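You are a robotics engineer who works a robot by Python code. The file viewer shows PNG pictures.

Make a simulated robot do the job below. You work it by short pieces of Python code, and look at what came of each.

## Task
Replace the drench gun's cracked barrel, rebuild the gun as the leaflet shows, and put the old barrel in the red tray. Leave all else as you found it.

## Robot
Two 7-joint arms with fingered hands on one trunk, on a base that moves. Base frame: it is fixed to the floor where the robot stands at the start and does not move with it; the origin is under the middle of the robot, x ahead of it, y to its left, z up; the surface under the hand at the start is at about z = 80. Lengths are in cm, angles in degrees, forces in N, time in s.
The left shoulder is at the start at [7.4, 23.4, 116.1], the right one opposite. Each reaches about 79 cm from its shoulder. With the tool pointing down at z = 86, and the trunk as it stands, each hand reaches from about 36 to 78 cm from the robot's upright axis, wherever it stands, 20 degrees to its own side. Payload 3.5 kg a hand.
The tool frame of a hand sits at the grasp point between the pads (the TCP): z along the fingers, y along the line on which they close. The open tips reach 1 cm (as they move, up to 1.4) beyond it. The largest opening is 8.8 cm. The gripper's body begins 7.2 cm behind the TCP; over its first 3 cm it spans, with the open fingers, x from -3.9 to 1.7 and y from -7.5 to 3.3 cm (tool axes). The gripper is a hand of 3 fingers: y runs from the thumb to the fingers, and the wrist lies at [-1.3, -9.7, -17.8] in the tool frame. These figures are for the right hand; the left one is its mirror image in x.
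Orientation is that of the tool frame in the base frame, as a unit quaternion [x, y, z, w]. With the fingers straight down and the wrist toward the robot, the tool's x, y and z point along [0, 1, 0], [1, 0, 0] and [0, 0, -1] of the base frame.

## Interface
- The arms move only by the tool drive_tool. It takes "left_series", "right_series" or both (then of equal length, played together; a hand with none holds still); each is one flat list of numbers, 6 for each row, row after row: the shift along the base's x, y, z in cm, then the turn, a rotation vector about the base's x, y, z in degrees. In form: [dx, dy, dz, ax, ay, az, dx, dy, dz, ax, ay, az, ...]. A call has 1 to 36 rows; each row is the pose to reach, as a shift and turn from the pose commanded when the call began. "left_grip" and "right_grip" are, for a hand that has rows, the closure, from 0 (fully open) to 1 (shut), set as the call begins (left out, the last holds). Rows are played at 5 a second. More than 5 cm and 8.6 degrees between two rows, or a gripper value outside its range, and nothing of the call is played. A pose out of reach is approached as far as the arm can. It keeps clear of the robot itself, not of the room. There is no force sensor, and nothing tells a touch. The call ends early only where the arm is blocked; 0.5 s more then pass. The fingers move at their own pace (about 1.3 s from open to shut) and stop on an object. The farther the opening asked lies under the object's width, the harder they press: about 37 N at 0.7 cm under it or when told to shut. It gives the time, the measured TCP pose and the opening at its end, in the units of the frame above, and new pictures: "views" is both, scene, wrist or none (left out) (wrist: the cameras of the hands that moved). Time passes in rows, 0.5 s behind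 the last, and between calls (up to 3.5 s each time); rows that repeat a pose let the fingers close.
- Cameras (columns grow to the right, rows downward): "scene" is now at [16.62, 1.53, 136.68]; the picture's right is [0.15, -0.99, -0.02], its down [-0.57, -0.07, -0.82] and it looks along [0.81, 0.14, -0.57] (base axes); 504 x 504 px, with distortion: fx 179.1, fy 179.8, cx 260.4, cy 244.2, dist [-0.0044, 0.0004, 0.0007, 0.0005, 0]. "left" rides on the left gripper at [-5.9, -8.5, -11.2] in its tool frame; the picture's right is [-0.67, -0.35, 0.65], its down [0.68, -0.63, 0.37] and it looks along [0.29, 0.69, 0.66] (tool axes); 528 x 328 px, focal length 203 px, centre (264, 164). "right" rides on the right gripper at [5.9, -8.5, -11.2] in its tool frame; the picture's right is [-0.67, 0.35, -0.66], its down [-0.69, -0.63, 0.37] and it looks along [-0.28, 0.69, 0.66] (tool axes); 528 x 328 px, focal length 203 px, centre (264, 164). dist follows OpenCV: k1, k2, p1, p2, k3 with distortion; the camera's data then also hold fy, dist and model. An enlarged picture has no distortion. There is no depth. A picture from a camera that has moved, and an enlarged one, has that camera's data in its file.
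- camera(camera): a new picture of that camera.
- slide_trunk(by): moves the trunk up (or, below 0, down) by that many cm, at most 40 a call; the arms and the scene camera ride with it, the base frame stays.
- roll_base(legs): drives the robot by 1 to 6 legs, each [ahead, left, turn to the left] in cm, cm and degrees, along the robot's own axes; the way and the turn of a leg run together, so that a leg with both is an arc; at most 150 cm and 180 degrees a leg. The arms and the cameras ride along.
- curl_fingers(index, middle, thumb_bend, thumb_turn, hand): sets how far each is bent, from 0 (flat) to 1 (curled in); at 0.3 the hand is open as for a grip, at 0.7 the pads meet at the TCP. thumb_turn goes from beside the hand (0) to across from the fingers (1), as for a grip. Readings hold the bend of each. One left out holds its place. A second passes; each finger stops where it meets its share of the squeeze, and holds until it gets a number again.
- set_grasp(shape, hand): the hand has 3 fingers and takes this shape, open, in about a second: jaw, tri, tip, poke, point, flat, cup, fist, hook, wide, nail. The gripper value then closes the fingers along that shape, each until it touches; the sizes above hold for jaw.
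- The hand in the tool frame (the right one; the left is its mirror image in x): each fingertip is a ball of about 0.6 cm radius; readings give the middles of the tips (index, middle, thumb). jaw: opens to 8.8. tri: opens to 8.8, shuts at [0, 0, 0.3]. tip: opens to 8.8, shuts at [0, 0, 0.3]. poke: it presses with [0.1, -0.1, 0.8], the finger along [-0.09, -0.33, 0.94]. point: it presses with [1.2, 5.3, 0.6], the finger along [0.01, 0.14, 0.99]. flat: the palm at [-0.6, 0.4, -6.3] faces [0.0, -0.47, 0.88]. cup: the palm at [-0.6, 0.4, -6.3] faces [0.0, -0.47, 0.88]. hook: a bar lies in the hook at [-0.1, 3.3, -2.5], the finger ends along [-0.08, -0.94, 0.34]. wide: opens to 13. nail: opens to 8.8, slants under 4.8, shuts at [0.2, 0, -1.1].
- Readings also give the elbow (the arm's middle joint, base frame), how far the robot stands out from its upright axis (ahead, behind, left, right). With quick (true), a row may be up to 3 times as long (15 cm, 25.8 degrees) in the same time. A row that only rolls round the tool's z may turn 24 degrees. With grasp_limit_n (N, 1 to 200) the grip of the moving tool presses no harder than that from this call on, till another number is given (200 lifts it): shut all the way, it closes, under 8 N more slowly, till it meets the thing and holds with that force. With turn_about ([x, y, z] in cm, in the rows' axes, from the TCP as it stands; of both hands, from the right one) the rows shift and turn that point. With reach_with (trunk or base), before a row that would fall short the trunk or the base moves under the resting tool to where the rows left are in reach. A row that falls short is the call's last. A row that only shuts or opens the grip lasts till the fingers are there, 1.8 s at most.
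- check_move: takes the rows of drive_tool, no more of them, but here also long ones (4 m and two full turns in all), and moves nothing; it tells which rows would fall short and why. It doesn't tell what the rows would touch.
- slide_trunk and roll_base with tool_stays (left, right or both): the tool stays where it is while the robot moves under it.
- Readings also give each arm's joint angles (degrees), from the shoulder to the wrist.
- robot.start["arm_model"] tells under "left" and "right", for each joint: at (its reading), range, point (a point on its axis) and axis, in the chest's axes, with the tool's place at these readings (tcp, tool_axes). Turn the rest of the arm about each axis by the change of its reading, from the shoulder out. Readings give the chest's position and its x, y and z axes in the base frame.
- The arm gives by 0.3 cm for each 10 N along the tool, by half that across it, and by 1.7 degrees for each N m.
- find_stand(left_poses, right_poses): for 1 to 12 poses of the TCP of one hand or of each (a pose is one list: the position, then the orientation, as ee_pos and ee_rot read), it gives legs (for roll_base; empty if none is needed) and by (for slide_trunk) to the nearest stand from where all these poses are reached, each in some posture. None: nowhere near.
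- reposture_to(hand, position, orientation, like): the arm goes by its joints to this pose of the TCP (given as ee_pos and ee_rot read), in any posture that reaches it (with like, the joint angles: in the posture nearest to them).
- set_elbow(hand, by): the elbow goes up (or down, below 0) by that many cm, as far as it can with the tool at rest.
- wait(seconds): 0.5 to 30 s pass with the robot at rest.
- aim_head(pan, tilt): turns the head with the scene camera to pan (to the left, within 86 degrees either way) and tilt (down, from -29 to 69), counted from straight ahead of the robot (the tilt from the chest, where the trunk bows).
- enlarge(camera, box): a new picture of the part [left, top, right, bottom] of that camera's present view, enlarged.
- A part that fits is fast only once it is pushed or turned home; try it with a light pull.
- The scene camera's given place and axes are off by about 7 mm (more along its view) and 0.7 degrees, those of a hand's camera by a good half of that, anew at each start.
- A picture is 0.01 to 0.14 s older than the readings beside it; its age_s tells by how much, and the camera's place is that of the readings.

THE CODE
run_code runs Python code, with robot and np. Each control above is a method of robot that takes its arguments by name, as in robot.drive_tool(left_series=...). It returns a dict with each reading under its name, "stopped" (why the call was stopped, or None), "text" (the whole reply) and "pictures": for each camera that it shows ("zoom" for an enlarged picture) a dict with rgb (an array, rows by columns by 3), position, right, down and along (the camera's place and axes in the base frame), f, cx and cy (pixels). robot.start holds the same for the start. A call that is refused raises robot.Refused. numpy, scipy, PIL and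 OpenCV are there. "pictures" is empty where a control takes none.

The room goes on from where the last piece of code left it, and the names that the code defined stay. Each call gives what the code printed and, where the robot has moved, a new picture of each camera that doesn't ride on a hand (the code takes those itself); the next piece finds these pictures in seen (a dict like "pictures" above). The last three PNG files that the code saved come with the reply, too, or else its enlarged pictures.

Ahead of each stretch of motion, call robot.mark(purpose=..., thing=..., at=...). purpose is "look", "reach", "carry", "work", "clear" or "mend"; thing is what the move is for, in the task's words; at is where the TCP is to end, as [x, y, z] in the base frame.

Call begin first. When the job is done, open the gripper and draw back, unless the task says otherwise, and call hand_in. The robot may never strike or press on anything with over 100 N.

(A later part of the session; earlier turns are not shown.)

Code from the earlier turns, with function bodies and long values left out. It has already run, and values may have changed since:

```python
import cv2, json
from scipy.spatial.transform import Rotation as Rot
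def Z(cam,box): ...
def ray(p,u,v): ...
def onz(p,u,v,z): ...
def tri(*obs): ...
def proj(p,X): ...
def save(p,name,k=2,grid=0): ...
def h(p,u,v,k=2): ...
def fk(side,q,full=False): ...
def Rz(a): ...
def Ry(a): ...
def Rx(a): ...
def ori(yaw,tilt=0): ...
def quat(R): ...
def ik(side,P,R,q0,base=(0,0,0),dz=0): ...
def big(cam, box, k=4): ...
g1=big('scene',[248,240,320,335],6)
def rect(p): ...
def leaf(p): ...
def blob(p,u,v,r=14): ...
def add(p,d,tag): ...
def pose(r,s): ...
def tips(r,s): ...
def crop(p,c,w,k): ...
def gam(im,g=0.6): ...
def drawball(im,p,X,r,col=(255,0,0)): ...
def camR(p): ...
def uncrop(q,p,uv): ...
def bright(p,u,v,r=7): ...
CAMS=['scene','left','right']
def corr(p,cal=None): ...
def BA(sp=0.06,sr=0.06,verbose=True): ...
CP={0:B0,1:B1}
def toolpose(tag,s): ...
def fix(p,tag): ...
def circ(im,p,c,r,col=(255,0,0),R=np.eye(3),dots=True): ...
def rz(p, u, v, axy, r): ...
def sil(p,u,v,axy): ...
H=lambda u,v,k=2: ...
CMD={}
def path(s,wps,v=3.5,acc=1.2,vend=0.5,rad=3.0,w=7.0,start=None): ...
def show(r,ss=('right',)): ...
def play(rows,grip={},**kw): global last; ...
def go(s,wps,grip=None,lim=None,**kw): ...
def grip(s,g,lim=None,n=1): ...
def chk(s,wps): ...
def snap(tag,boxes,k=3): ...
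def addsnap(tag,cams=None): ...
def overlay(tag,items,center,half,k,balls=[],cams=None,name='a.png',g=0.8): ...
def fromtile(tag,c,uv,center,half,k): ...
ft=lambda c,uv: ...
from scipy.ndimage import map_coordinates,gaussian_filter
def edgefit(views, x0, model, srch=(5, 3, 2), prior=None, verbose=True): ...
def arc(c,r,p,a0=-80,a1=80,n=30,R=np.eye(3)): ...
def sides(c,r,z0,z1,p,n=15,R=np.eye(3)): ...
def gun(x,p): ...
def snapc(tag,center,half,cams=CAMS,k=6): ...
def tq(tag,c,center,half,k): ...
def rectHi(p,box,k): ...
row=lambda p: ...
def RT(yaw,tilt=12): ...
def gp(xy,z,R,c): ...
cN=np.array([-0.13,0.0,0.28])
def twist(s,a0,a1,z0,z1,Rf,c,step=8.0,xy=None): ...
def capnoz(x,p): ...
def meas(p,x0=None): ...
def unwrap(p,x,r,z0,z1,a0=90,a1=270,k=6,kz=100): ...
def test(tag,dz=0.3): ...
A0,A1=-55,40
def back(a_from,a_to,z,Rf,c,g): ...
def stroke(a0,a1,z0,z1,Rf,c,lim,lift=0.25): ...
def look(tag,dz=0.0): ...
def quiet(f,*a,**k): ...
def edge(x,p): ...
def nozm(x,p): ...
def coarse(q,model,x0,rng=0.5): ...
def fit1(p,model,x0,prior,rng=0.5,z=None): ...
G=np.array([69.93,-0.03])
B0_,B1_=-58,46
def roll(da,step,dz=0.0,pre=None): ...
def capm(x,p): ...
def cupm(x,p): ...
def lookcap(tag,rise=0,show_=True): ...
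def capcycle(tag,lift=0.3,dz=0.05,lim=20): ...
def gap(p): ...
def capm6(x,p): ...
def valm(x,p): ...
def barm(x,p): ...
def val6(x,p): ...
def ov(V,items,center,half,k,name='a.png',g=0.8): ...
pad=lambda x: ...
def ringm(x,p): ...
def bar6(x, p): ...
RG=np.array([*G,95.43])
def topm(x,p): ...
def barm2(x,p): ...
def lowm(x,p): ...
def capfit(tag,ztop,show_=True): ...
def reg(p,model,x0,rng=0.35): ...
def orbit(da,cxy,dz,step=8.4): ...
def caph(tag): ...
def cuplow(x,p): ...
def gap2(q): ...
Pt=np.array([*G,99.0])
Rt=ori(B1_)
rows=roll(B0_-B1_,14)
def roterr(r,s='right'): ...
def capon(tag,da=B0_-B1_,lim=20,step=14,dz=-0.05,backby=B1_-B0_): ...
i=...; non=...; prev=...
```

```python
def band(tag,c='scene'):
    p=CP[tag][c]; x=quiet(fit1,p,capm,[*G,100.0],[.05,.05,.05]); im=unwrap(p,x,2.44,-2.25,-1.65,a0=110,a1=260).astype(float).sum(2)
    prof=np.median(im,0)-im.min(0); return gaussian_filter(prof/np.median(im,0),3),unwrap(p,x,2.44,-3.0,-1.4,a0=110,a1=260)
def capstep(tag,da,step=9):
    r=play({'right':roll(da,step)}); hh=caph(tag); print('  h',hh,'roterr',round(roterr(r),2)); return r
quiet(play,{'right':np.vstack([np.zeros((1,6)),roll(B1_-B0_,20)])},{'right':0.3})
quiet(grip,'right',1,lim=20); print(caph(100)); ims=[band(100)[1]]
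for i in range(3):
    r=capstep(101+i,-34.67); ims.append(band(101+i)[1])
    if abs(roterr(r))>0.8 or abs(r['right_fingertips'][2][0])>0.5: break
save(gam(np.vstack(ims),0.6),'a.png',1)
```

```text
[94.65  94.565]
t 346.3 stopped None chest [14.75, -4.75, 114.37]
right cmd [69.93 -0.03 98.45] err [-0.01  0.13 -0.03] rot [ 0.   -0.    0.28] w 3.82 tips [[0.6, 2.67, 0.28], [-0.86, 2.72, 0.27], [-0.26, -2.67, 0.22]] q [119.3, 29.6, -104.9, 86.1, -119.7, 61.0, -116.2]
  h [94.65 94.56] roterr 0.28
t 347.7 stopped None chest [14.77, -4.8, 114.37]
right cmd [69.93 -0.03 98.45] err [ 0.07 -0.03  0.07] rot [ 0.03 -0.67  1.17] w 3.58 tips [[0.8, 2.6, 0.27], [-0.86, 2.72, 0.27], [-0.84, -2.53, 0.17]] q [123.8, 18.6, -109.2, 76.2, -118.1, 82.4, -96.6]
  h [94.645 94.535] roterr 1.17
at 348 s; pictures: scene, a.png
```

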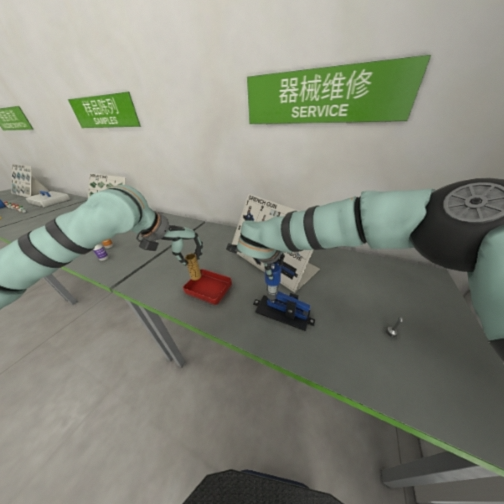

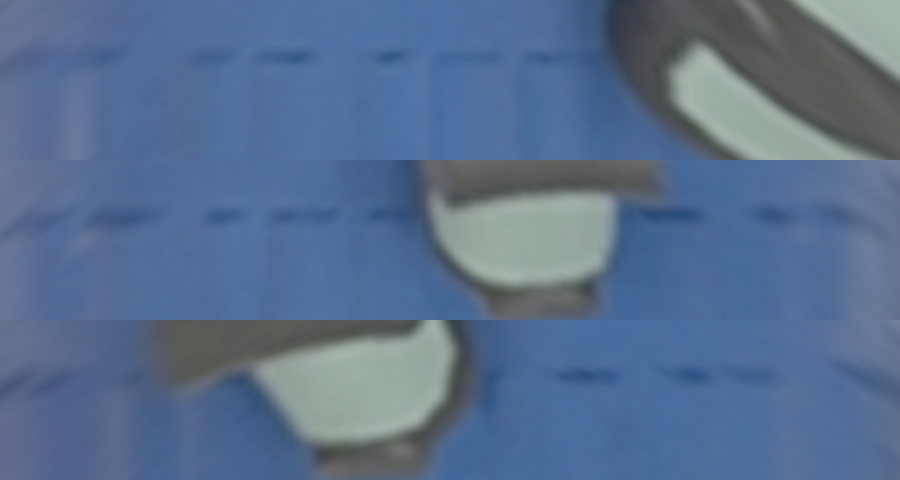

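```python
def cuponly(x,p):
    c=lambda z:np.array([x[0],x[1],x[2]+z])
    return [arc(c(-7.7),1.91,p,-70,30,30),arc(c(-5.33),1.91,p,-70,60,30)]+sides(c(0),1.91,-7.5,-5.4,p,10)
def prof(q,r,z,angs):
    a=np.radians(angs); X=np.stack(np.broadcast_arrays(G[0]+r*np.cos(a)[None],G[1]+r*np.sin(a)[None],z[:,None]),-1); uv=proj(q,X).astype(np.float32)
    return cv2.remap(q['rgb'].astype(np.float32),uv[...,0],uv[...,1],cv2.INTER_CUBIC)
def dashh(p,angs=np.linspace(185,235,150)):
    q=corr(p); z=np.arange(87,88.6,0.005); v=prof(q,1.91,z,np.linspace(165,195,30)).sum(2).mean(1); zb=z[np.argmax(abs(np.gradient(gaussian_filter(v,6))))]
    z=np.arange(89.6,90.9,0.005); v=prof(q,1.87,z,np.linspace(165,205,30)).sum(2).mean(1); zr=z[np.argmax(gaussian_filter(v,4)-gaussian_filter(v,30))]
    z=np.arange(97.2,99.2,0.005); v=gaussian_filter(prof(q,2.44,z,angs).sum(2).mean(1),4); zd=z[np.argmin(v-gaussian_filter(v,40))]
    return np.array([zd-zb,zd-zr]).round(3)
for nm,p in (('tight',g1),('tight',CP[41]['scene']),('s1',CP[43]['scene']),('rest',CP[58]['scene']),('on2',CP[86]['scene']),('on9',CP[93]['scene']),('on10',CP[94]['scene']),('now',CP[102]['scene'])): print(nm,dashh(p,np.linspace(185,235,150) if nm not in('s1',) else np.linspace(140,190,150)))
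```

```text
tight [10.845  8.04 ]
tight [10.81  7.98]
s1 [10.835  8.03 ]
rest [11.42   8.595]
on2 [11.285  8.465]
on9 [10.88   8.065]
on10 [10.815  7.995]
now [10.805  7.975]
at 348 s; pictures: none, as the robot has not moved
```

```python
r=capstep(103,-10,step=6); ims=[band(102)[1],band(103)[1]]
r=play({'right':[[0,0,0.15,0,0,5],[0,0,0.3,0,0,10],[0,0,0.35,0,0,12]]}); print(caph(104)); ims.append(band(104)[1])
print(dashh(CP[103]['scene']),dashh(CP[104]['scene']))
save(gam(np.vstack(ims),0.6),'a.png',1)
```

```text
t 348.8 stopped None chest [14.58, -5.0, 114.3]
right cmd [69.93 -0.03 98.45] err [-0.17 -0.45  0.11] rot [-0.25 -0.26  0.98] w 3.4 tips [[0.54, 2.66, 0.35], [-1.01, 2.28, 0.22], [-0.65, -2.5, 0.18]] q [124.2, 14.8, -110.5, 70.5, -115.5, 89.2, -94.4]
  h [94.655 94.54 ] roterr 0.98
t 349.6 stopped None chest [14.68, -5.09, 114.4]
right cmd [69.93 -0.03 98.8 ] err [-0.11 -0.62 -0.22] rot [-0.09 -0.06  0.31] w 3.39 tips [[0.33, 2.65, 0.28], [-1.0, 2.24, 0.33], [0.03, -2.66, 0.2]] q [123.9, 19.2, -109.4, 76.8, -117.6, 81.9, -97.7]
[94.66 94.53]
[10.84  8.01] [10.825  7.985]
at 350 s; pictures: scene, a.png
```

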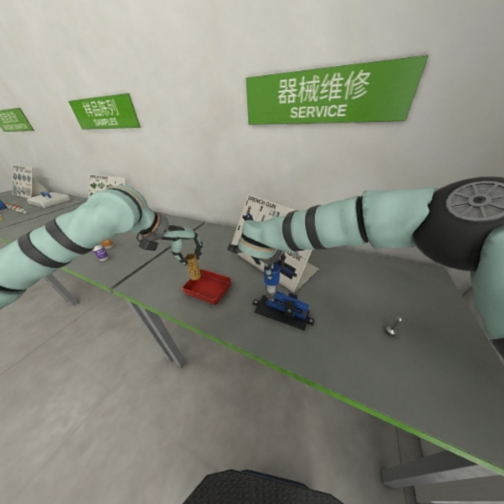

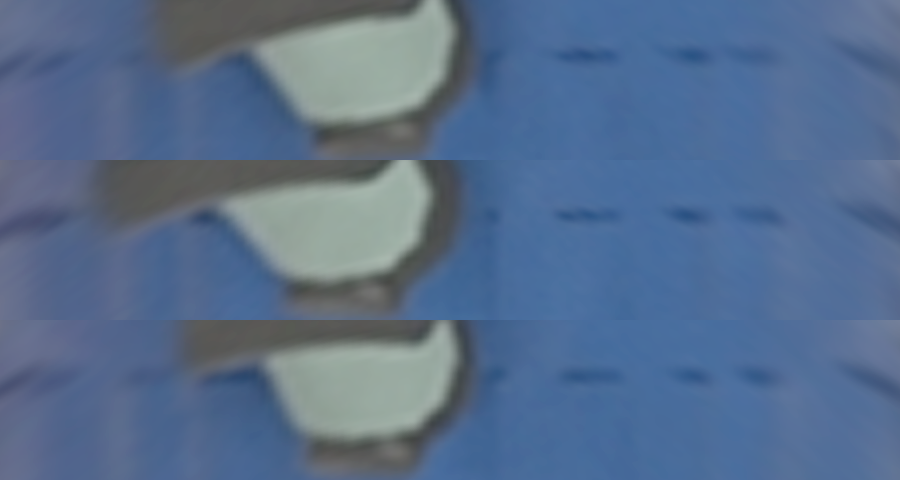

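```python
robot.mark(purpose='clear',thing='cap',at=[*G,104])
r=play({'right':[[0,0,-0.2,0,0,0]]},{'right':0.25})
NZ=np.array([65.98,-38.15]); PN2=gp(NZ,80.8,RT(0),cN); Pc,Rc=CMD['right']
robot.mark(purpose='reach',thing='nozzle',at=list(PN2))
r=go('right',[(Pc+[0,0,5.5],Rc),((66.5,-32,99),RT(-3,10)),(PN2+[0,0,11],RT(0)),(PN2+[0,0,2],RT(0))],rad=3,acc=1.1)
snapc(105,[*NZ,83],7,cams=['scene','right'])
P,R=toolpose(105,'right'); T=np.array(last['right_fingertips']); print(P)
xs=[fit1(CP[105][c],nozm,[*NZ,80.05],[.1,.1,.1]) for c in('scene','right')]; print('rel',xs[1]-P, 'want',np.array([*NZ,80.08])-PN2)
overlay(105,[(xs[1],1.29),(xs[1]+[0,0,1.41],1.29)],[*NZ,83],6,300,balls=[(P+R@t,.6) for t in T])
snapc(106,[*G,96],7,cams=['scene','left']); print(dashh(CP[106]['scene'])); overlay(106,[],[*G,96],7,280,name='b.png')
```

```text
t 350.2 stopped None chest [14.71, -4.8, 114.42]
right cmd [69.93 -0.03 98.6 ] err [ 0.04 -0.34 -0.07] rot [-0.09 -0.06 -0.01] w 4.16 tips [[0.32, 2.91, 0.3], [-1.22, 2.44, 0.34], [-0.34, -2.9, 0.19]] q [123.9, 18.9, -109.3, 76.2, -117.5, 82.0, -97.7]
t 355.3 stopped None chest [14.59, -5.03, 114.41]
right cmd [ 65.98  -38.081  83.101] err [-0.09   0.011 -0.051] rot [-0.06 -0.08 -0.01] w 6.58 tips [[0.45, 3.82, 0.32], [-1.05, 3.89, 0.31], [-0.02, -3.97, 0.17]] q [84.7, 81.6, -108.8, 103.1, -139.6, 22.0, -105.2]
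[ 65.841 -38.207  83.112]
fit [ 65.978 -38.225  80.02 ] n 74 med 0.24
fit [ 65.93  -38.289  80.026] n 69 med 0.25
rel [ 0.089 -0.081 -3.086] want [ 0.    -0.069 -1.021]
[10.815  7.985]
at 355 s; pictures: scene, a.png, b.png
```

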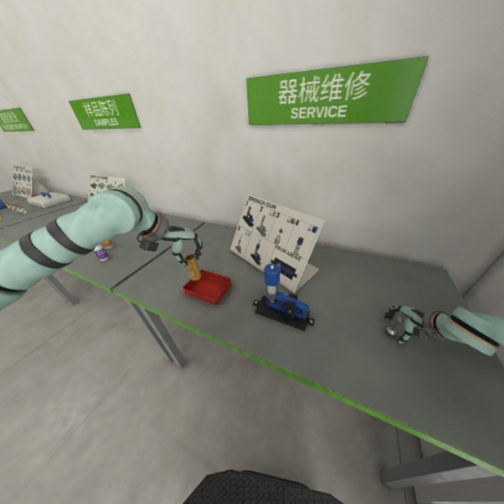

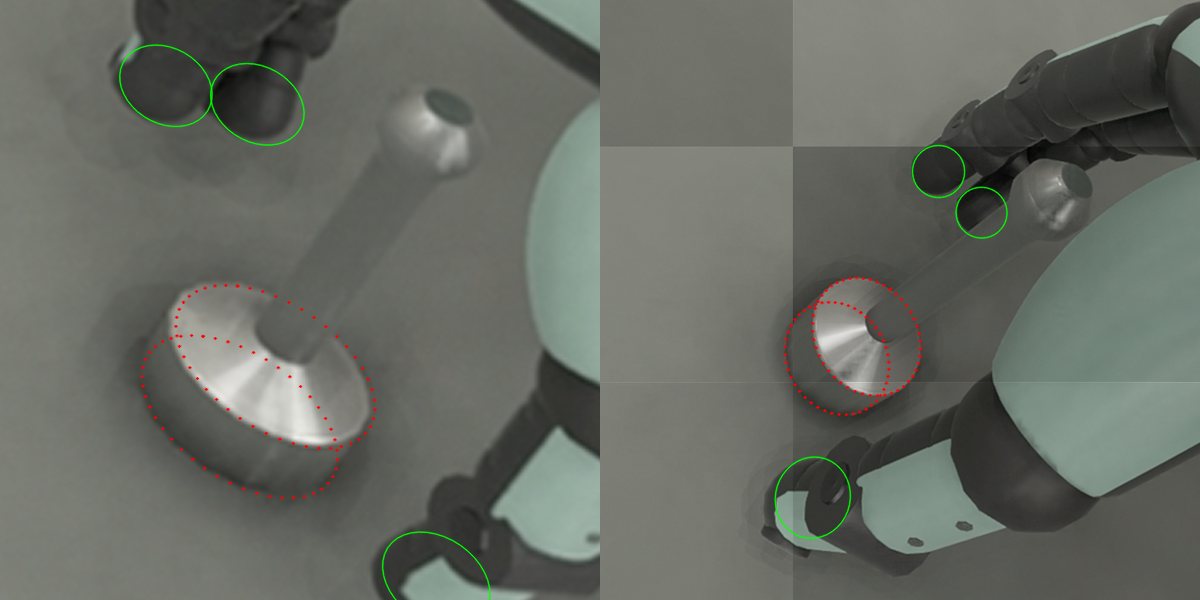

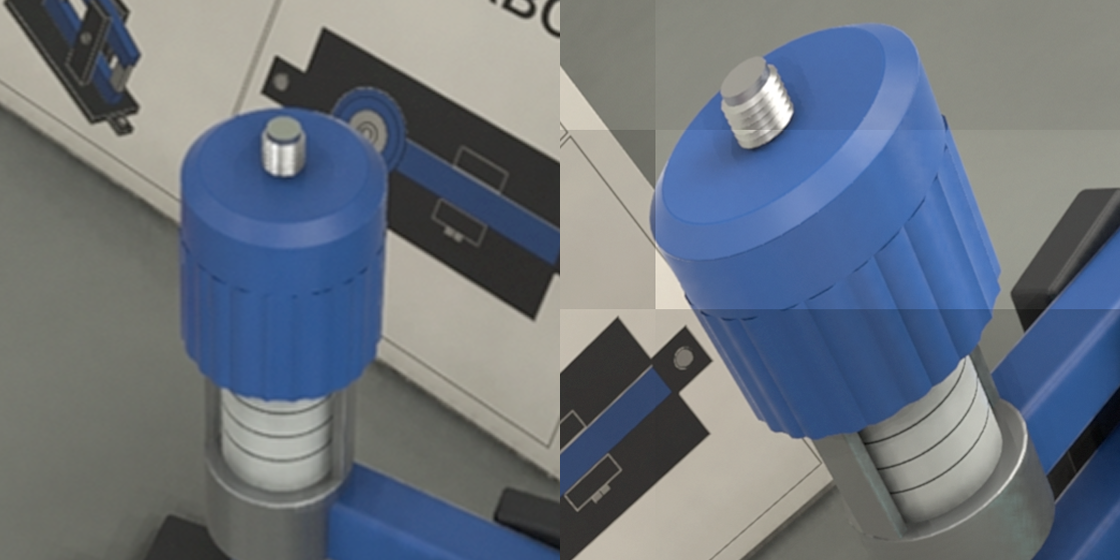

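```python
save(gam(np.vstack([band(104)[1],band(106)[1]]),0.6),'b.png',1)
r=play({'right':path('right',[(CMD['right'][0]+[0.08,-0.01,-1.93],RT(0))],v=0.6,vend=0.3)},{'right':0.6})
r=grip('right',1,lim=18)
Pc,Rc=CMD['right']; PI=gp(G,102.55,RT(A1),cN)
robot.mark(purpose='carry',thing='nozzle',at=list(PI-[0,0,1.3]))
r=go('right',[(Pc+[0,0,12],Rc),((69.3,-9,104.8),RT(32)),(PI+[0,0,1.8],RT(A1)),(PI,RT(A1))],rad=3,acc=0.9)
def captop(x,p):
    c=lambda z:np.array([x[0],x[1],x[2]+z])
    return [arc(c(0),2.03,p,-100,100,50),arc(c(-0.41),2.44,p,-80,80,40),arc(c(-1.6),2.44,p,-60,60,40)]+sides(c(0),2.44,-1.5,-0.6,p,10)
def noz6(x,p):
    R=Rot.from_rotvec([x[3],x[4],0],degrees=True).as_matrix(); c=lambda z:x[:3]+R[:,2]*z
    return [arc(c(1.41),1.29,p,-120,120,60,R),arc(c(0),1.27,p,-70,70,30,R),arc(c(2.05),0.4,p,-70,70,10,R)]+sides(c(0),0.4,2.3,6.5,p,40,R=R)
CT=np.array([*G,99.92])
def nozfit(tag,z0,show_=True):
    snapc(tag,[*G,103],7); V=[]
    for c in CAMS:
        q,y=reg(CP[tag][c],captop,CT); V.append(q); print(c,y,end=' ')
    x=edgefit(V,[*G,z0,0,0],noz6,(20,14,9,5,3,2)); R=Rot.from_rotvec([x[3],x[4],0],degrees=True).as_matrix()
    if show_: ov(V,[(CT,2.03),(x[:3],1.27,R),(x[:3]+1.41*R[:,2],1.29,R),(x[:3]+7.35*R[:,2],0.6,R),(x[:3]+4.5*R[:,2],0.4,R)],[*G,103.5],6.5,330)
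    return x
x=nozfit(107,101.75)
```

```text
t 356.5 stopped None chest [14.56, -5.0, 114.41]
right cmd [ 66.06  -38.091  81.171] err [-0.13   0.041 -0.061] rot [-0.06 -0.24 -0.03] w 3.45 tips [[0.46, 2.04, 0.31], [-0.89, 2.49, 0.31], [0.05, -1.98, 0.16]] q [80.3, 79.6, -106.1, 100.8, -143.3, 21.3, -102.5]
t 357.6 stopped None chest [14.58, -5.02, 114.41]
right cmd [ 66.06  -38.091  81.171] err [-0.12   0.031 -0.071] rot [-0.07 -0.25  0.06] w 2.09 tips [[0.48, 1.37, 0.3], [-0.89, 1.57, 0.26], [-0.08, -1.3, 0.1]] q [80.3, 79.6, -106.1, 100.8, -143.3, 21.3, -102.5]
t 363.0 stopped None chest [14.82, -4.88, 114.27]
right cmd [ 69.886   0.023 102.851] err [ 0.054  0.057 -0.031] rot [0.26 0.03 0.15] w 1.94 tips [[0.6, 1.34, 0.36], [-0.89, 1.57, 0.26], [0.08, -1.18, 0.22]] q [114.6, 39.4, -97.9, 81.2, -81.3, 43.4, -165.6]
scene [-0.    -0.014] left [0.06  0.055] right [ 0.12  -0.048] fit [ 70.315  -0.278 101.827  -1.055   0.455] n 310 med 0.29
at 363 s; pictures: scene, b.png, a.png
```

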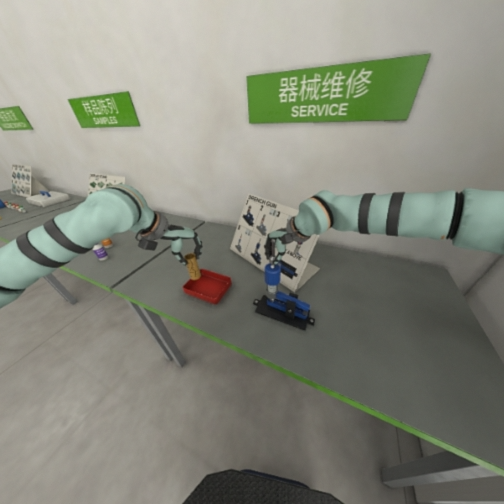

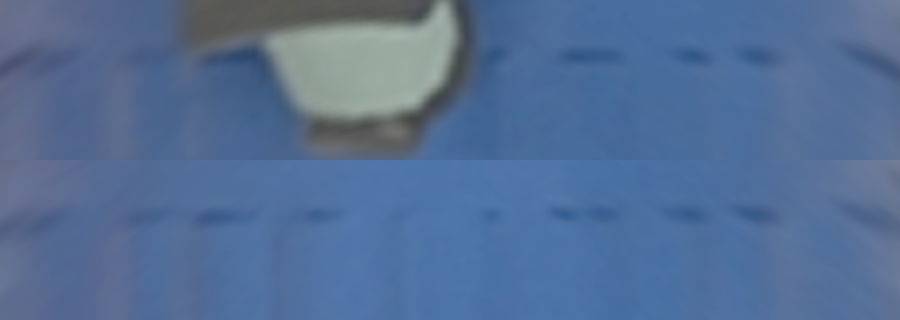

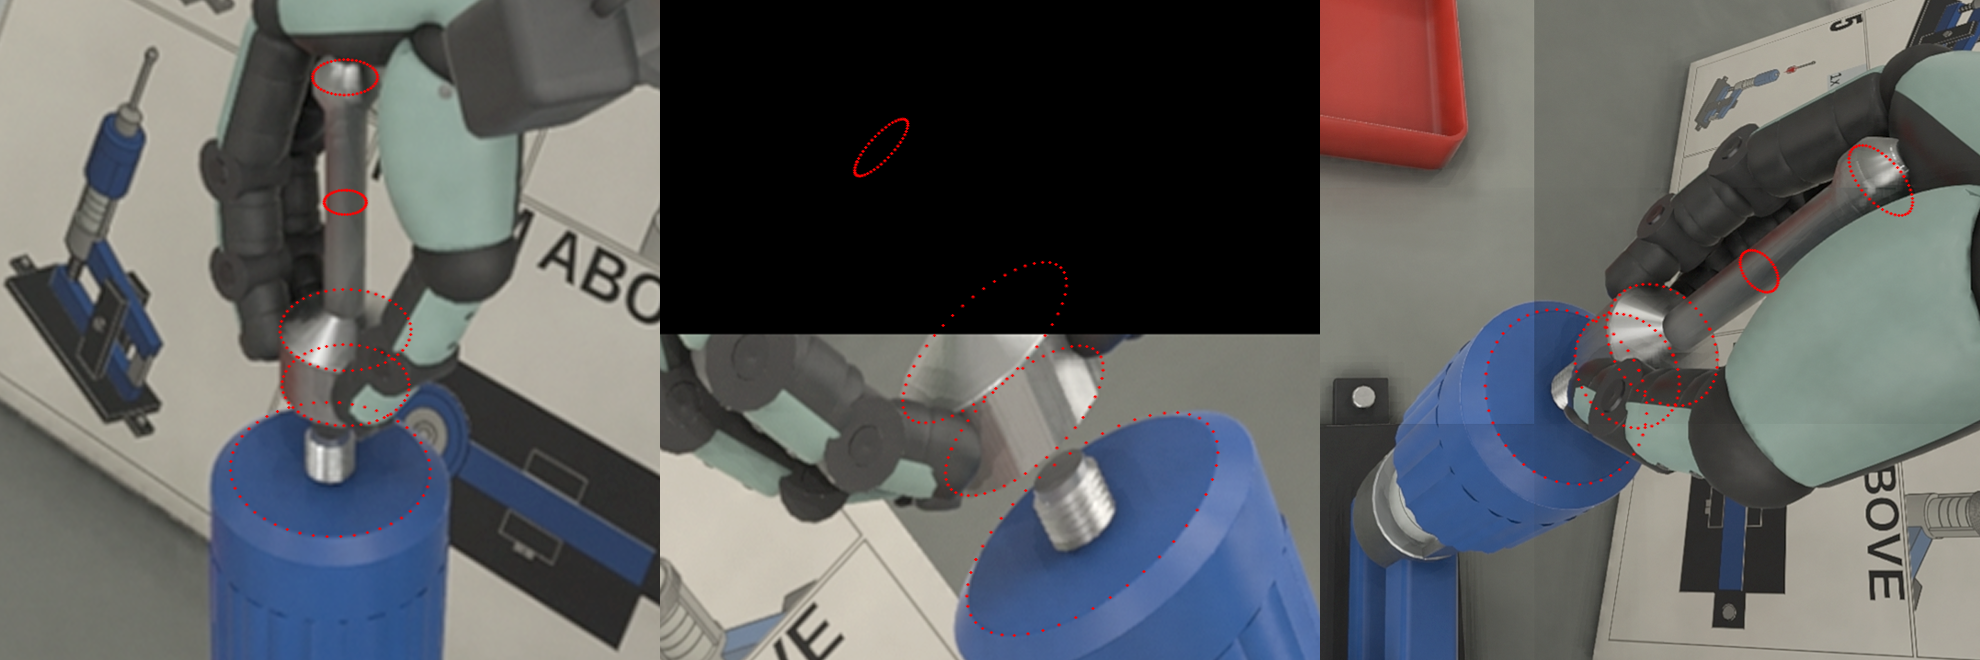

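```python
V=[reg(CP[107][c],captop,CT)[0] for c in CAMS]
def noz7(x,p):
    R=Rot.from_rotvec([x[3],x[4],0],degrees=True).as_matrix(); c=lambda z:x[:3]+R[:,2]*z
    L=[arc(c(1.41),1.29,p,-120,120,60,R),arc(c(0),1.27,p,-70,70,30,R)]
    if p['cam']=='left': return L
    s=sides(c(0),0.4,2.3,6.4,p,60,R=R); b=sides(c(0),0.6,7.3,7.42,p,8,R=R)
    return L+[arc(c(2.05),0.4,p,-70,70,10,R)]+s+b
for t0 in([-1.05,0.45],[-1.45,1.8],[-1.5,3]):
    x=edgefit(V,[70.3,-0.28,101.83,*t0],noz7,(5,3,2))
x=edgefit(V,[70.3,-0.28,101.83,-1.45,1.8],noz7,(5,3,2))
R=Rot.from_rotvec([x[3],x[4],0],degrees=True).as_matrix()
ov([V[0],V[2]],[(x[:3],1.27,R),(x[:3]+1.41*R[:,2],1.29,R),(x[:3]+7.35*R[:,2],0.6,R),(x[:3]+6.3*R[:,2],0.4,R),(x[:3]+4*R[:,2],0.4,R),(x[:3]+2.05*R[:,2],0.4,R)],x[:3]+[0,0,4],4.5,480,g=0.6)
```

```text
fit [ 70.333  -0.271 101.832  -0.83   -0.268] n 392 med 0.28
fit [ 70.342  -0.267 101.831  -0.804  -0.308] n 382 med 0.26
fit [ 70.342  -0.267 101.83   -0.813  -0.295] n 385 med 0.26
fit [ 70.342  -0.267 101.831  -0.804  -0.308] n 382 med 0.26
at 363 s; pictures: a.png
```

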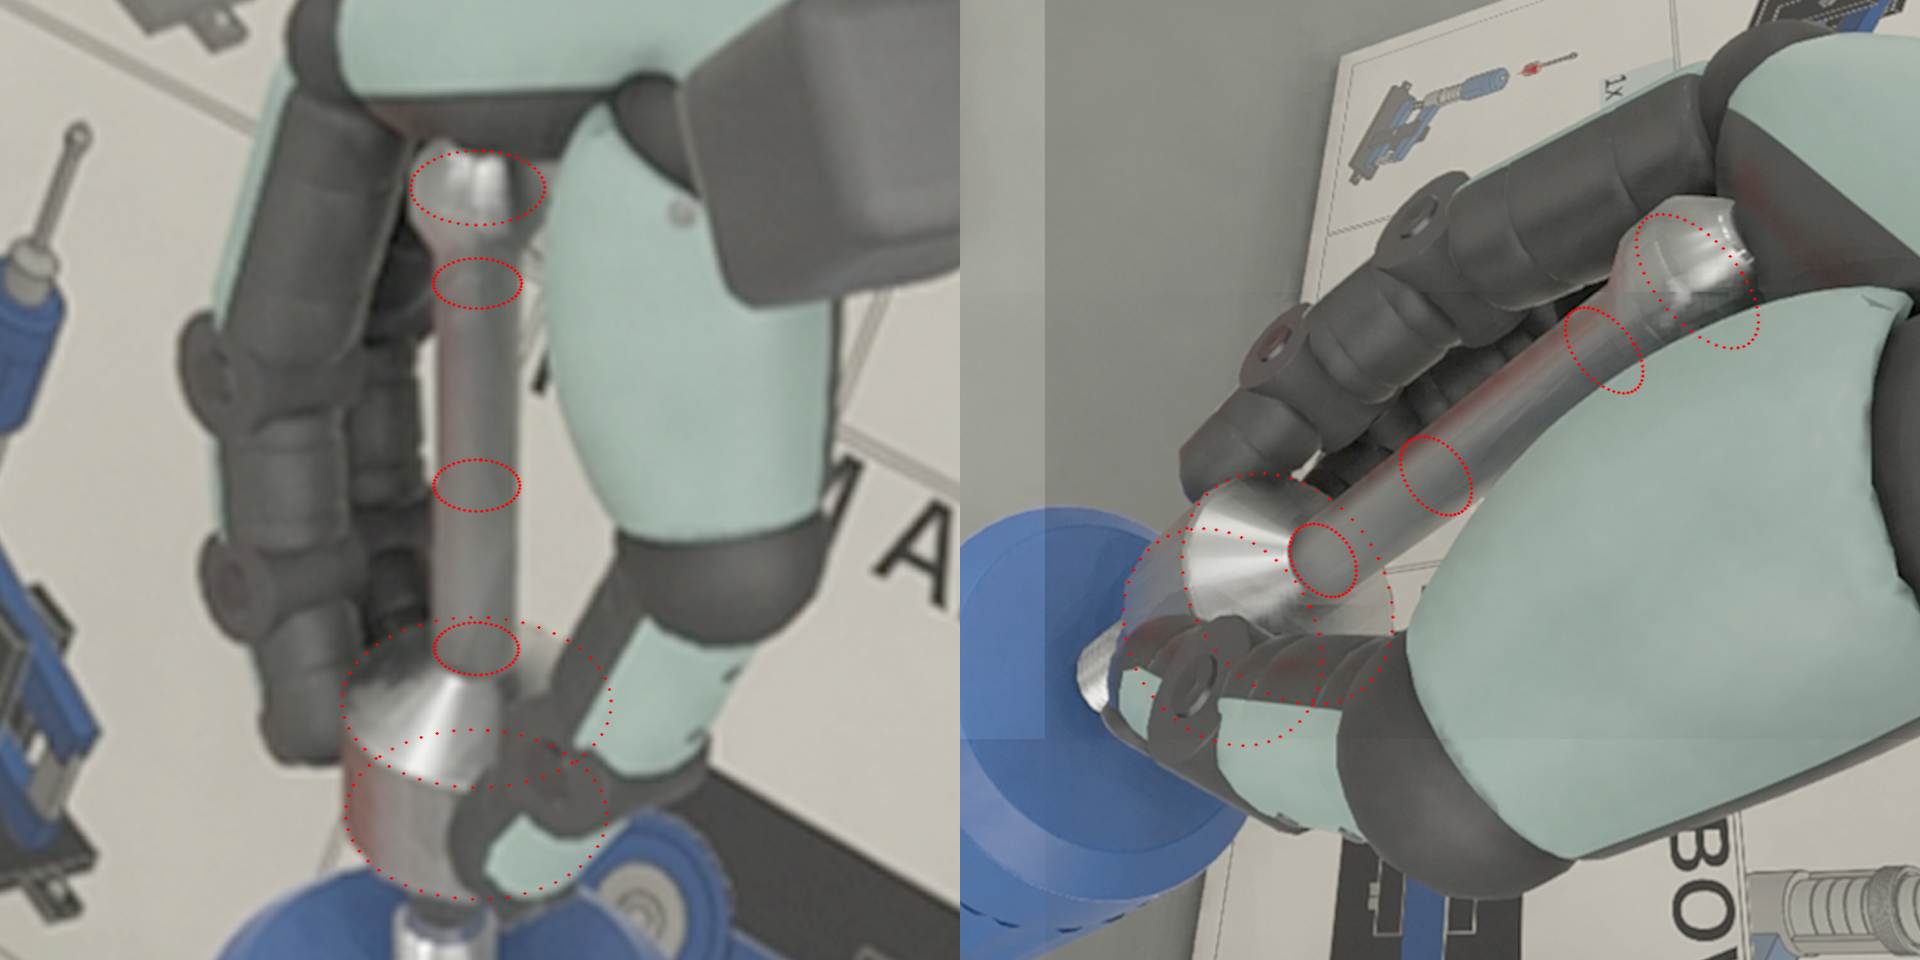

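```python
w=np.array([0.8,0.3,0]); P0=CMD['right'][0]; foot=np.array([70.34,-0.27,101.83])
d=foot+Rot.from_rotvec(w,degrees=True).apply(P0-foot)-P0+np.array([*G,101.3])-foot
r=play({'right':[np.r_[d*[.5,.5,.2],w*.5],np.r_[d*[1,1,.6],w],np.r_[d,w]]})
def nozfit(tag,z0,show_=True,srch=(10,6,4,2)):
    snapc(tag,[*G,103],7); V=[reg(CP[tag][c],captop,CT)[0] for c in CAMS]
    x=edgefit(V,[*G,z0,0,0],noz7,srch); R=Rot.from_rotvec([x[3],x[4],0],degrees=True).as_matrix()
    ov(V,[(CT,2.03),(x[:3],1.27,R),(x[:3]+1.41*R[:,2],1.29,R)],[*G,101.5],4,280)
    return x
x=nozfit(108,101.3)
```

```text
t 364.1 stopped None chest [14.83, -4.88, 114.27]
right cmd [ 69.481   0.249 102.327] err [-0.021  0.071 -0.007] rot [-0.07 -0.11  0.24] w 1.93 tips [[0.51, 1.45, 0.29], [-0.89, 1.57, 0.26], [0.06, -1.32, 0.22]] q [114.4, 39.5, -98.2, 82.4, -82.1, 42.1, -163.6]
fit [ 69.864   0.012 101.308  -0.319  -1.234] n 405 med 0.49
at 364 s; pictures: scene, a.png
```

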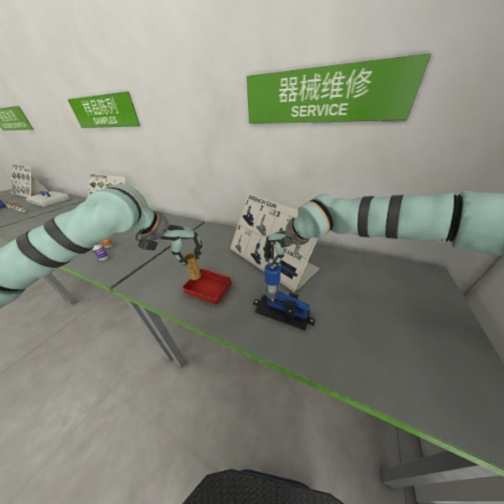

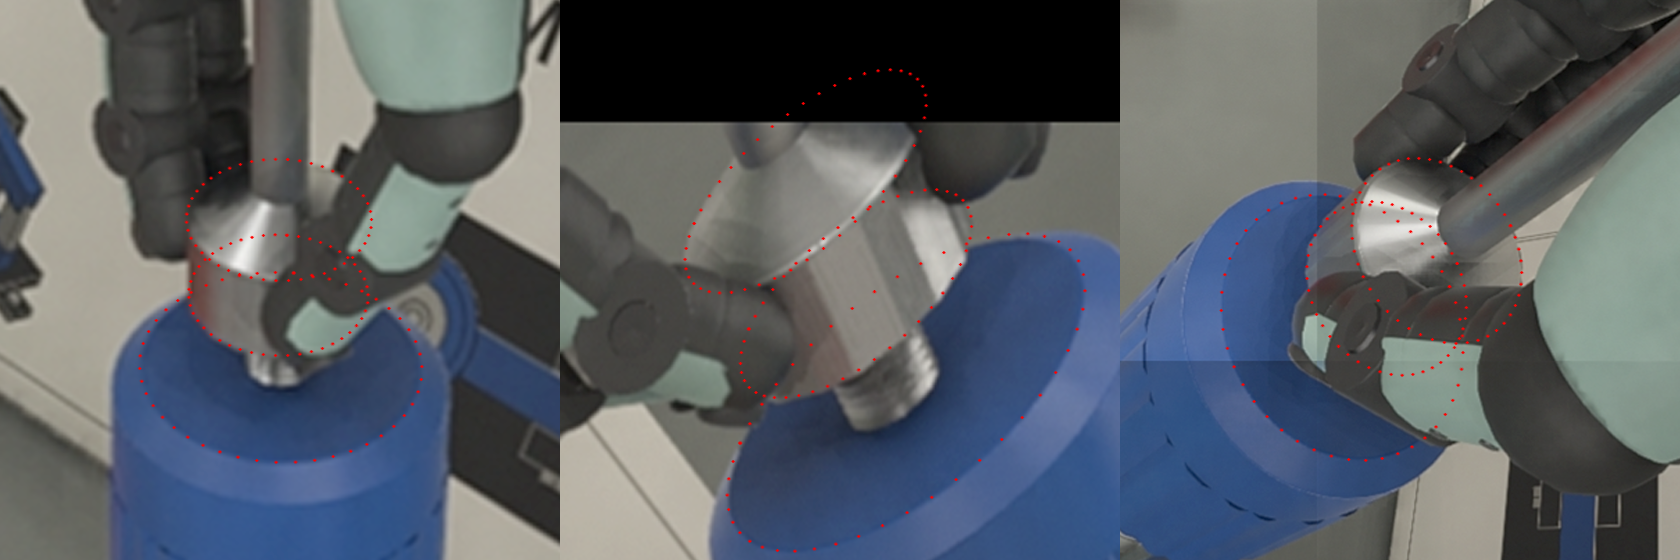

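```python
w=np.array([0.2,0.8,0]); P0=CMD['right'][0]; foot=x[:3]
d=foot+Rot.from_rotvec(w,degrees=True).apply(P0-foot)-P0+np.array([*G,foot[2]])-foot
robot.mark(purpose='work',thing='nozzle',at=list(P0+d-[0,0,1.15]))
r=play({'right':[np.r_[d+[0,0,z],w] for z in(-0.1,-0.35,-0.62,-0.9,-1.13)]})
x=nozfit(109,100.4)
```

```text
t 365.6 stopped None chest [14.79, -4.85, 114.28]
right cmd [ 69.562   0.203 101.203] err [-0.092 -0.033  0.207] rot [ 0.28 -0.28  0.2 ] w 2.03 tips [[0.51, 1.45, 0.29], [-0.87, 1.66, 0.22], [0.08, -1.19, 0.17]] q [113.0, 39.2, -98.0, 82.0, -81.9, 41.4, -164.0]
fit [ 69.924  -0.025 100.358  -0.209   0.349] n 408 med 0.28
at 366 s; pictures: scene, a.png
```

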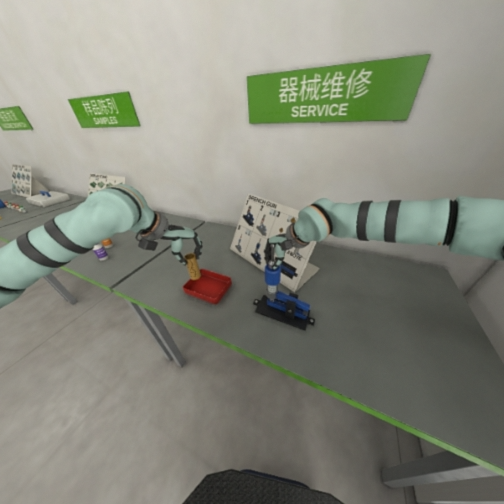

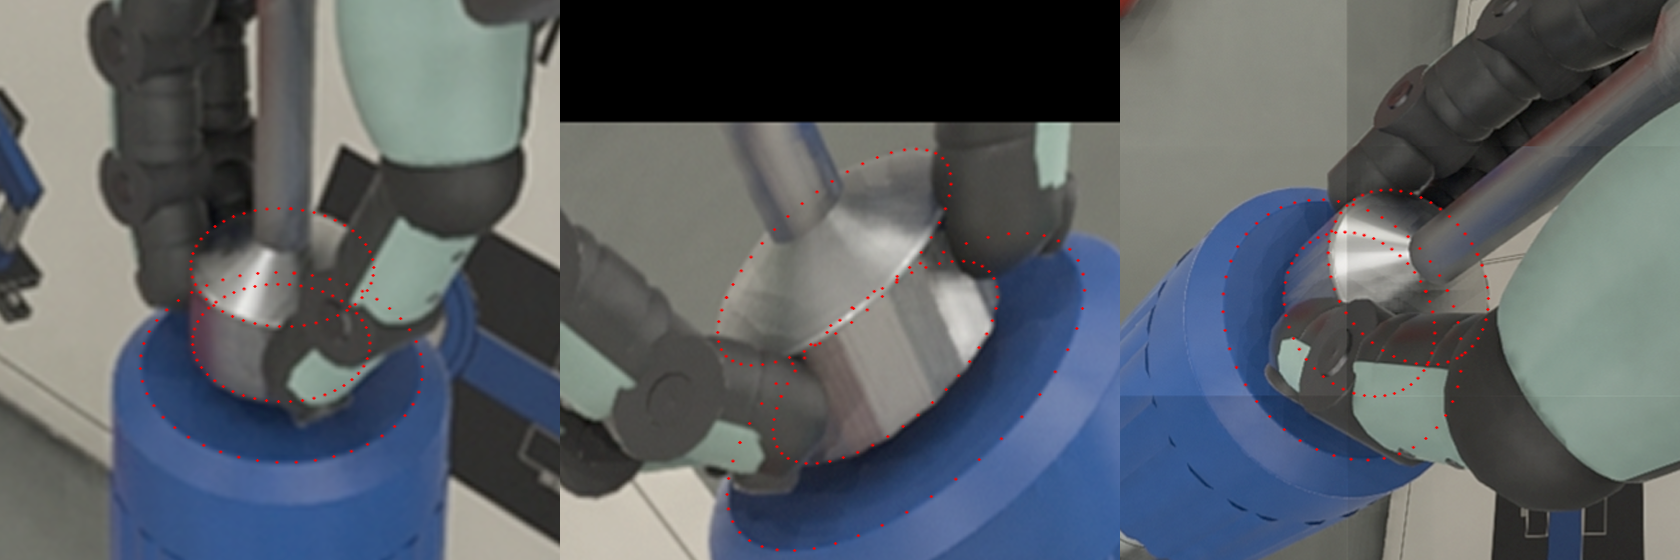

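```python
r=play({'right':orbit(A0-A1,(69.96,0.0),-0.04)})
def nozh(tag,dz):
    snapc(tag,[*G,101],4.5); return np.array([quiet(meas,CP[tag][c],np.array([69.9,-0.04,99.92,dz]))[3] for c in CAMS]).round(3)
print('after 1',nozh(110,0.41))
G=np.array([69.94,-0.01]); rise=0.41
def nozback(rise,a_from=A0):
    z=100.73+rise; P0,Rb=CMD['right']
    rows=twist('right',a_from,A1,z,z,RT,cN,step=8.2)
    first=np.r_[(gp(G,z,RT(a_from),cN)-P0)*[0.3,0.3,1],0,0,0]
    return play({'right':np.vstack([first,first,rows])},{'right':0.58})
def nozturn(rise,a0,a1,lim=18,dz=-0.1):
    z=100.73+rise
    return play({'right':twist('right',a0,a1,z+dz*0.6,z+dz,RT,cN,step=8.4)})
r=nozback(rise); r=grip('right',1,lim=18); print('before 2',nozh(111,0.41))
r=nozturn(rise,A1,A0); print('after 2',nozh(112,0.37))
overlay(112,[],[*G,100.5],4,250,g=0.7)
```

```text
t 368.9 stopped None chest [14.77, -4.68, 114.34]
right cmd [ 70.197   0.379 101.163] err [0.103 0.111 0.257] rot [-0.1  -0.11  0.16] w 1.89 tips [[0.38, 1.38, 0.26], [-0.87, 1.66, 0.22], [0.08, -1.19, 0.17]] q [129.7, 13.1, -113.8, 69.6, -110.1, 91.8, -70.9]
after 1 [0.39  0.448 0.374]
t 372.3 stopped None chest [14.77, -4.81, 114.19]
right cmd [ 69.896   0.043 101.441] err [-0.036 -0.063  0.059] rot [ 0.39  0.11 -0.11] w 3.74 tips [[0.5, 2.38, 0.3], [-1.02, 2.37, 0.3], [-0.02, -2.56, 0.15]] q [111.4, 39.3, -95.1, 81.8, -86.6, 44.2, -163.3]
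t 373.6 stopped None chest [14.83, -4.81, 114.21]
right cmd [ 69.896   0.043 101.441] err [-0.026  0.027  0.029] rot [ 0.35  0.   -0.11] w 1.84 tips [[0.54, 1.34, 0.36], [-1.02, 1.51, 0.28], [0.08, -1.62, 0.14]] q [111.4, 39.3, -95.1, 81.8, -86.7, 44.1, -163.0]
before 2 [0.391 0.454 0.419]
t 376.6 stopped None chest [14.88, -4.66, 114.3]
right cmd [ 69.996   0.03  101.341] err [0.144 0.    0.069] rot [ 0.01 -0.28  0.21] w 1.66 tips [[0.47, 1.28, 0.29], [-1.01, 1.41, 0.3], [0.08, -1.62, 0.14]] q [130.5, 13.0, -115.0, 69.4, -108.1, 91.8, -72.4]
after 2 [0.36  0.381 0.328]
at 377 s; pictures: scene, a.png
```

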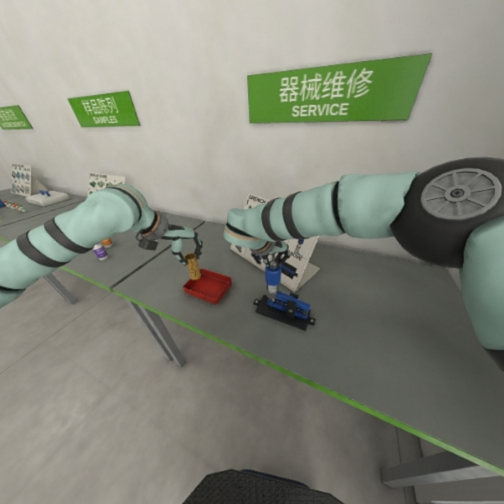

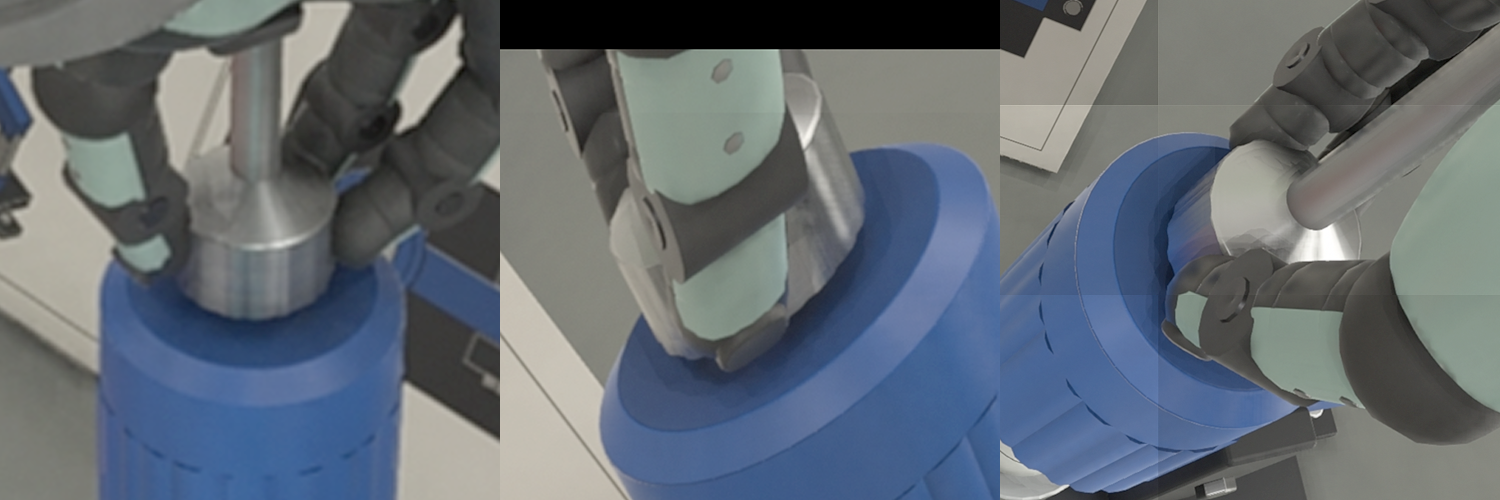

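```python
rise=0.365; nn=2
for i in range(9):
    rr_=max(rise,0.08)
    quiet(nozback,rr_); quiet(grip,'right',1,lim=18)
    r=nozturn(rr_,A1,A0,dz=-0.04); nn+=1
    hh=nozh(113+i,rise-0.04); print(nn,hh,'roterr',round(roterr(r),2)); rise-=0.04
    if r['stopped'] or abs(roterr(r))>0.7 or abs(r['right_fingertips'][2][0])>0.45 or abs(hh[0]-rise)>0.07 or hh[0]<0.03: break
overlay(113+i,[],[*G,100.5],4,250,g=0.7)
```

```text
t 385.4 stopped None chest [14.9, -4.68, 114.36]
right cmd [ 69.996   0.03  101.356] err [0.254 0.06  0.034] rot [-0.01 -0.17  0.11] w 1.68 tips [[0.53, 1.33, 0.34], [-0.87, 1.35, 0.32], [-0.04, -1.64, 0.23]] q [131.6, 12.3, -116.9, 69.5, -105.5, 90.2, -71.8]
3 [0.315 0.349 0.263] roterr 0.11
t 394.4 stopped None chest [14.82, -4.7, 114.34]
right cmd [ 69.996   0.03  101.316] err [ 0.044  0.03  -0.036] rot [-0.36  0.22 -0.04] w 1.94 tips [[0.57, 1.35, 0.31], [-0.87, 1.46, 0.22], [0.07, -1.63, 0.19]] q [132.6, 11.2, -119.1, 68.7, -102.2, 88.6, -72.1]
4 [0.278 0.331 0.253] roterr -0.04
t 403.5 stopped None chest [14.84, -4.65, 114.3]
right cmd [ 69.996   0.03  101.276] err [0.104 0.14  0.054] rot [-0.23 -0.1  -0.27] w 1.64 tips [[0.61, 1.29, 0.27], [-0.89, 1.41, 0.28], [-0.04, -1.6, 0.21]] q [133.5, 10.6, -120.7, 68.6, -100.0, 87.2, -71.5]
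5 [0.234 0.246 0.264] roterr -0.27
t 412.9 stopped None chest [14.86, -4.78, 114.36]
right cmd [ 69.996   0.03  101.236] err [ 0.154  0.05  -0.006] rot [ 0.05 -0.03  0.23] w 1.74 tips [[0.68, 1.34, 0.28], [-0.87, 1.36, 0.29], [0.18, -1.4, 0.22]] q [129.1, 13.0, -113.5, 69.1, -110.3, 93.3, -72.9]
6 [0.192 0.238 0.133] roterr 0.23
t 421.8 stopped None chest [14.87, -4.58, 114.43]
right cmd [ 69.996   0.03  101.196] err [ 0.024  0.06  -0.006] rot [-0.35 -0.14 -0.17] w 1.64 tips [[0.58, 1.29, 0.38], [-0.89, 1.48, 0.3], [0.07, -1.59, 0.12]] q [129.9, 12.7, -114.7, 69.3, -109.0, 92.5, -72.3]
7 [0.147 0.158 0.133] roterr -0.17
t 431.0 stopped None chest [14.78, -4.79, 114.53]
right cmd [ 69.996   0.03  101.156] err [ 0.174 -0.01   0.054] rot [-0.03 -0.05  0.  ] w 1.59 tips [[0.47, 1.28, 0.27], [-0.96, 1.42, 0.27], [-0.02, -1.62, 0.18]] q [130.8, 11.9, -116.8, 68.8, -105.8, 90.2, -71.9]
8 [0.121 0.177 0.104] roterr 0.0
t 439.9 stopped None chest [14.83, -4.64, 114.46]
right cmd [ 69.996   0.03  101.116] err [0.144 0.06  0.024] rot [-0.02 -0.17  0.22] w 1.57 tips [[0.5, 1.24, 0.25], [-0.96, 1.39, 0.4], [0.11, -1.67, 0.24]] q [132.3, 11.6, -118.9, 69.5, -102.9, 87.9, -71.0]
9 [0.089 0.136 0.078] roterr 0.22
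t 448.7 stopped None chest [14.75, -4.77, 114.42]
right cmd [ 69.996   0.03  101.076] err [0.184 0.01  0.044] rot [-0.07 -0.31 -0.01] w 1.57 tips [[0.6, 1.17, 0.34], [-1.02, 1.42, 0.38], [0.08, -1.59, 0.19]] q [132.8, 10.9, -120.1, 69.1, -101.3, 87.1, -70.8]
10 [0.055 0.093 0.021] roterr -0.01
t 458.1 stopped None chest [14.72, -4.71, 114.4]
right cmd [ 69.996   0.03  101.071] err [-0.006  0.17   0.089] rot [-0.1  -0.18 -0.15] w 1.74 tips [[0.61, 1.38, 0.31], [-1.02, 1.4, 0.42], [0.09, -1.47, 0.19]] q [129.2, 12.7, -114.1, 69.1, -109.8, 92.9, -72.2]
11 [ 0.016  0.055 -0.041] roterr -0.15
at 458 s; pictures: scene, a.png
```

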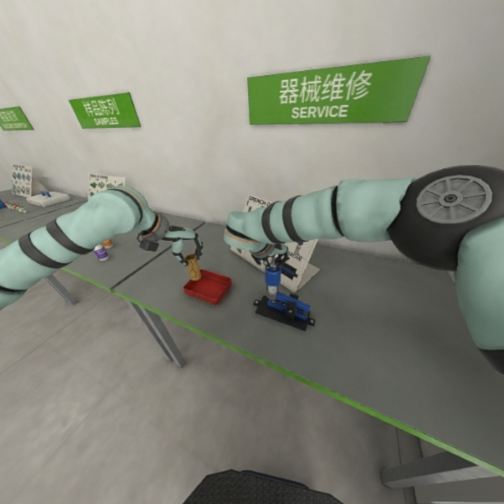

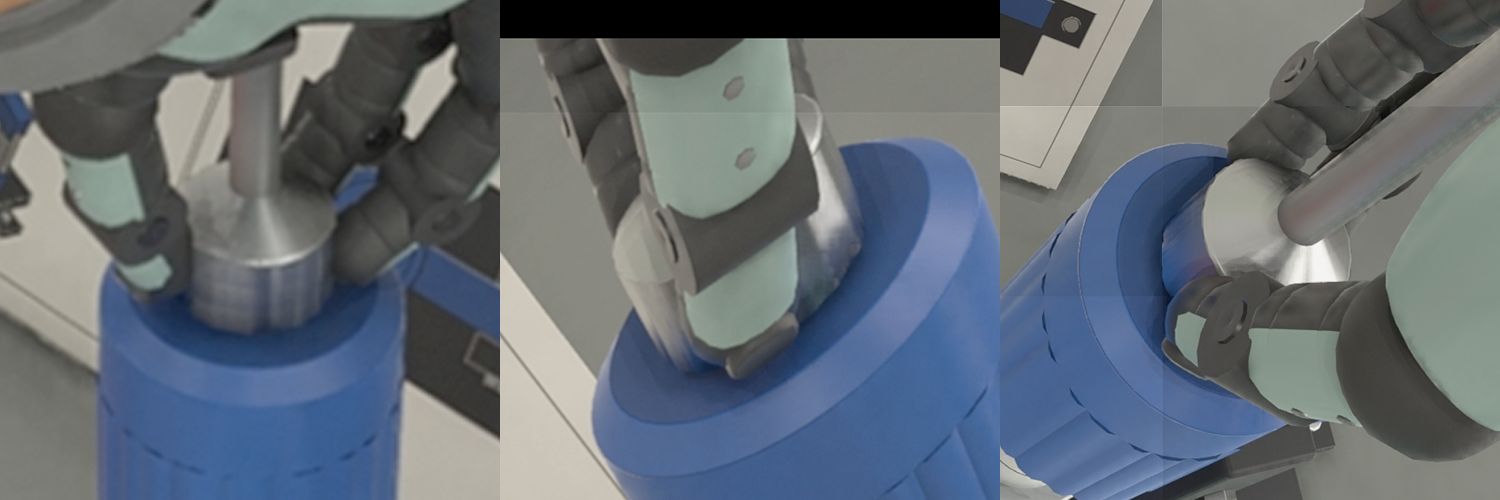

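```python
quiet(nozback,0.06); grip('right',1,lim=22)
def collar(tag):
    out=[]
    for c,(a0,a1) in(('left',(60,200)),('right',(120,260))):
        p=CP[tag][c]; x=quiet(meas,p,np.array([69.9,-0.04,99.92,0])); out.append(gam(unwrap(p,x,1.28,-0.15,1.55,a0=a0,a1=a1),0.7))
    return np.hstack(out)
print(nozh(130,0.0)); ims=[collar(130)]; a=A1
for i,da in enumerate((30,20,15,15)):
    r=nozturn(0.06,a,a-da,dz=0); a-=da
    print(a,nozh(131+i,0.0),'roterr',round(roterr(r),2)); ims.append(collar(131+i))
    if abs(roterr(r))>0.7 or abs(r['right_fingertips'][2][0])>0.45: break
save(np.vstack(ims),'a.png',1)
```

```text
t 463.8 stopped None chest [14.75, -4.91, 114.59]
right cmd [ 69.896   0.043 101.091] err [ 0.034 -0.043  0.139] rot [0.16 0.08 0.16] w 1.96 tips [[0.55, 1.48, 0.34], [-0.82, 1.47, 0.27], [0.06, -1.59, 0.22]] q [110.8, 38.9, -95.4, 81.5, -86.7, 43.6, -163.3]
[0.019 0.03  0.046]
t 465.2 stopped None chest [14.74, -4.73, 114.42]
right cmd [ 69.928   0.058 101.091] err [ 0.022  0.182 -0.001] rot [ 0.15 -0.11 -0.3 ] w 1.69 tips [[0.65, 1.38, 0.31], [-1.02, 1.33, 0.27], [0.13, -1.48, 0.25]] q [121.8, 35.4, -107.2, 89.6, -111.9, 48.3, -107.4]
10 [0.008 0.014 0.002] roterr -0.3
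t 466.3 stopped None chest [14.75, -4.73, 114.42]
right cmd [ 69.952   0.058 101.091] err [0.018 0.052 0.049] rot [ 0.1  -0.36  0.18] w 1.68 tips [[0.56, 1.35, 0.28], [-1.02, 1.33, 0.27], [0.13, -1.48, 0.25]] q [126.0, 29.8, -110.2, 88.8, -117.4, 61.1, -88.3]
-10 [-0.026  0.015 -0.005] roterr 0.18
t 467.1 stopped None chest [14.73, -4.68, 114.41]
right cmd [ 69.969   0.052 101.091] err [0.041 0.008 0.039] rot [ 0.03 -0.1   0.1 ] w 1.69 tips [[0.56, 1.35, 0.28], [-0.78, 1.41, 0.34], [0.02, -1.5, 0.16]] q [128.2, 24.6, -111.8, 85.0, -115.8, 71.3, -80.1]
-25 [-0.018  0.005 -0.02 ] roterr 0.1
t 468.0 stopped None chest [14.75, -4.63, 114.41]
right cmd [ 69.984   0.043 101.091] err [0.056 0.177 0.149] rot [ 0.11 -0.39  0.48] w 1.69 tips [[0.56, 1.35, 0.28], [-0.77, 1.48, 0.22], [-0.18, -1.43, 0.24]] q [129.6, 18.8, -113.3, 78.7, -112.7, 81.2, -74.6]
-40 [-0.019 -0.005 -0.043] roterr 0.48
at 468 s; pictures: scene, a.png
```

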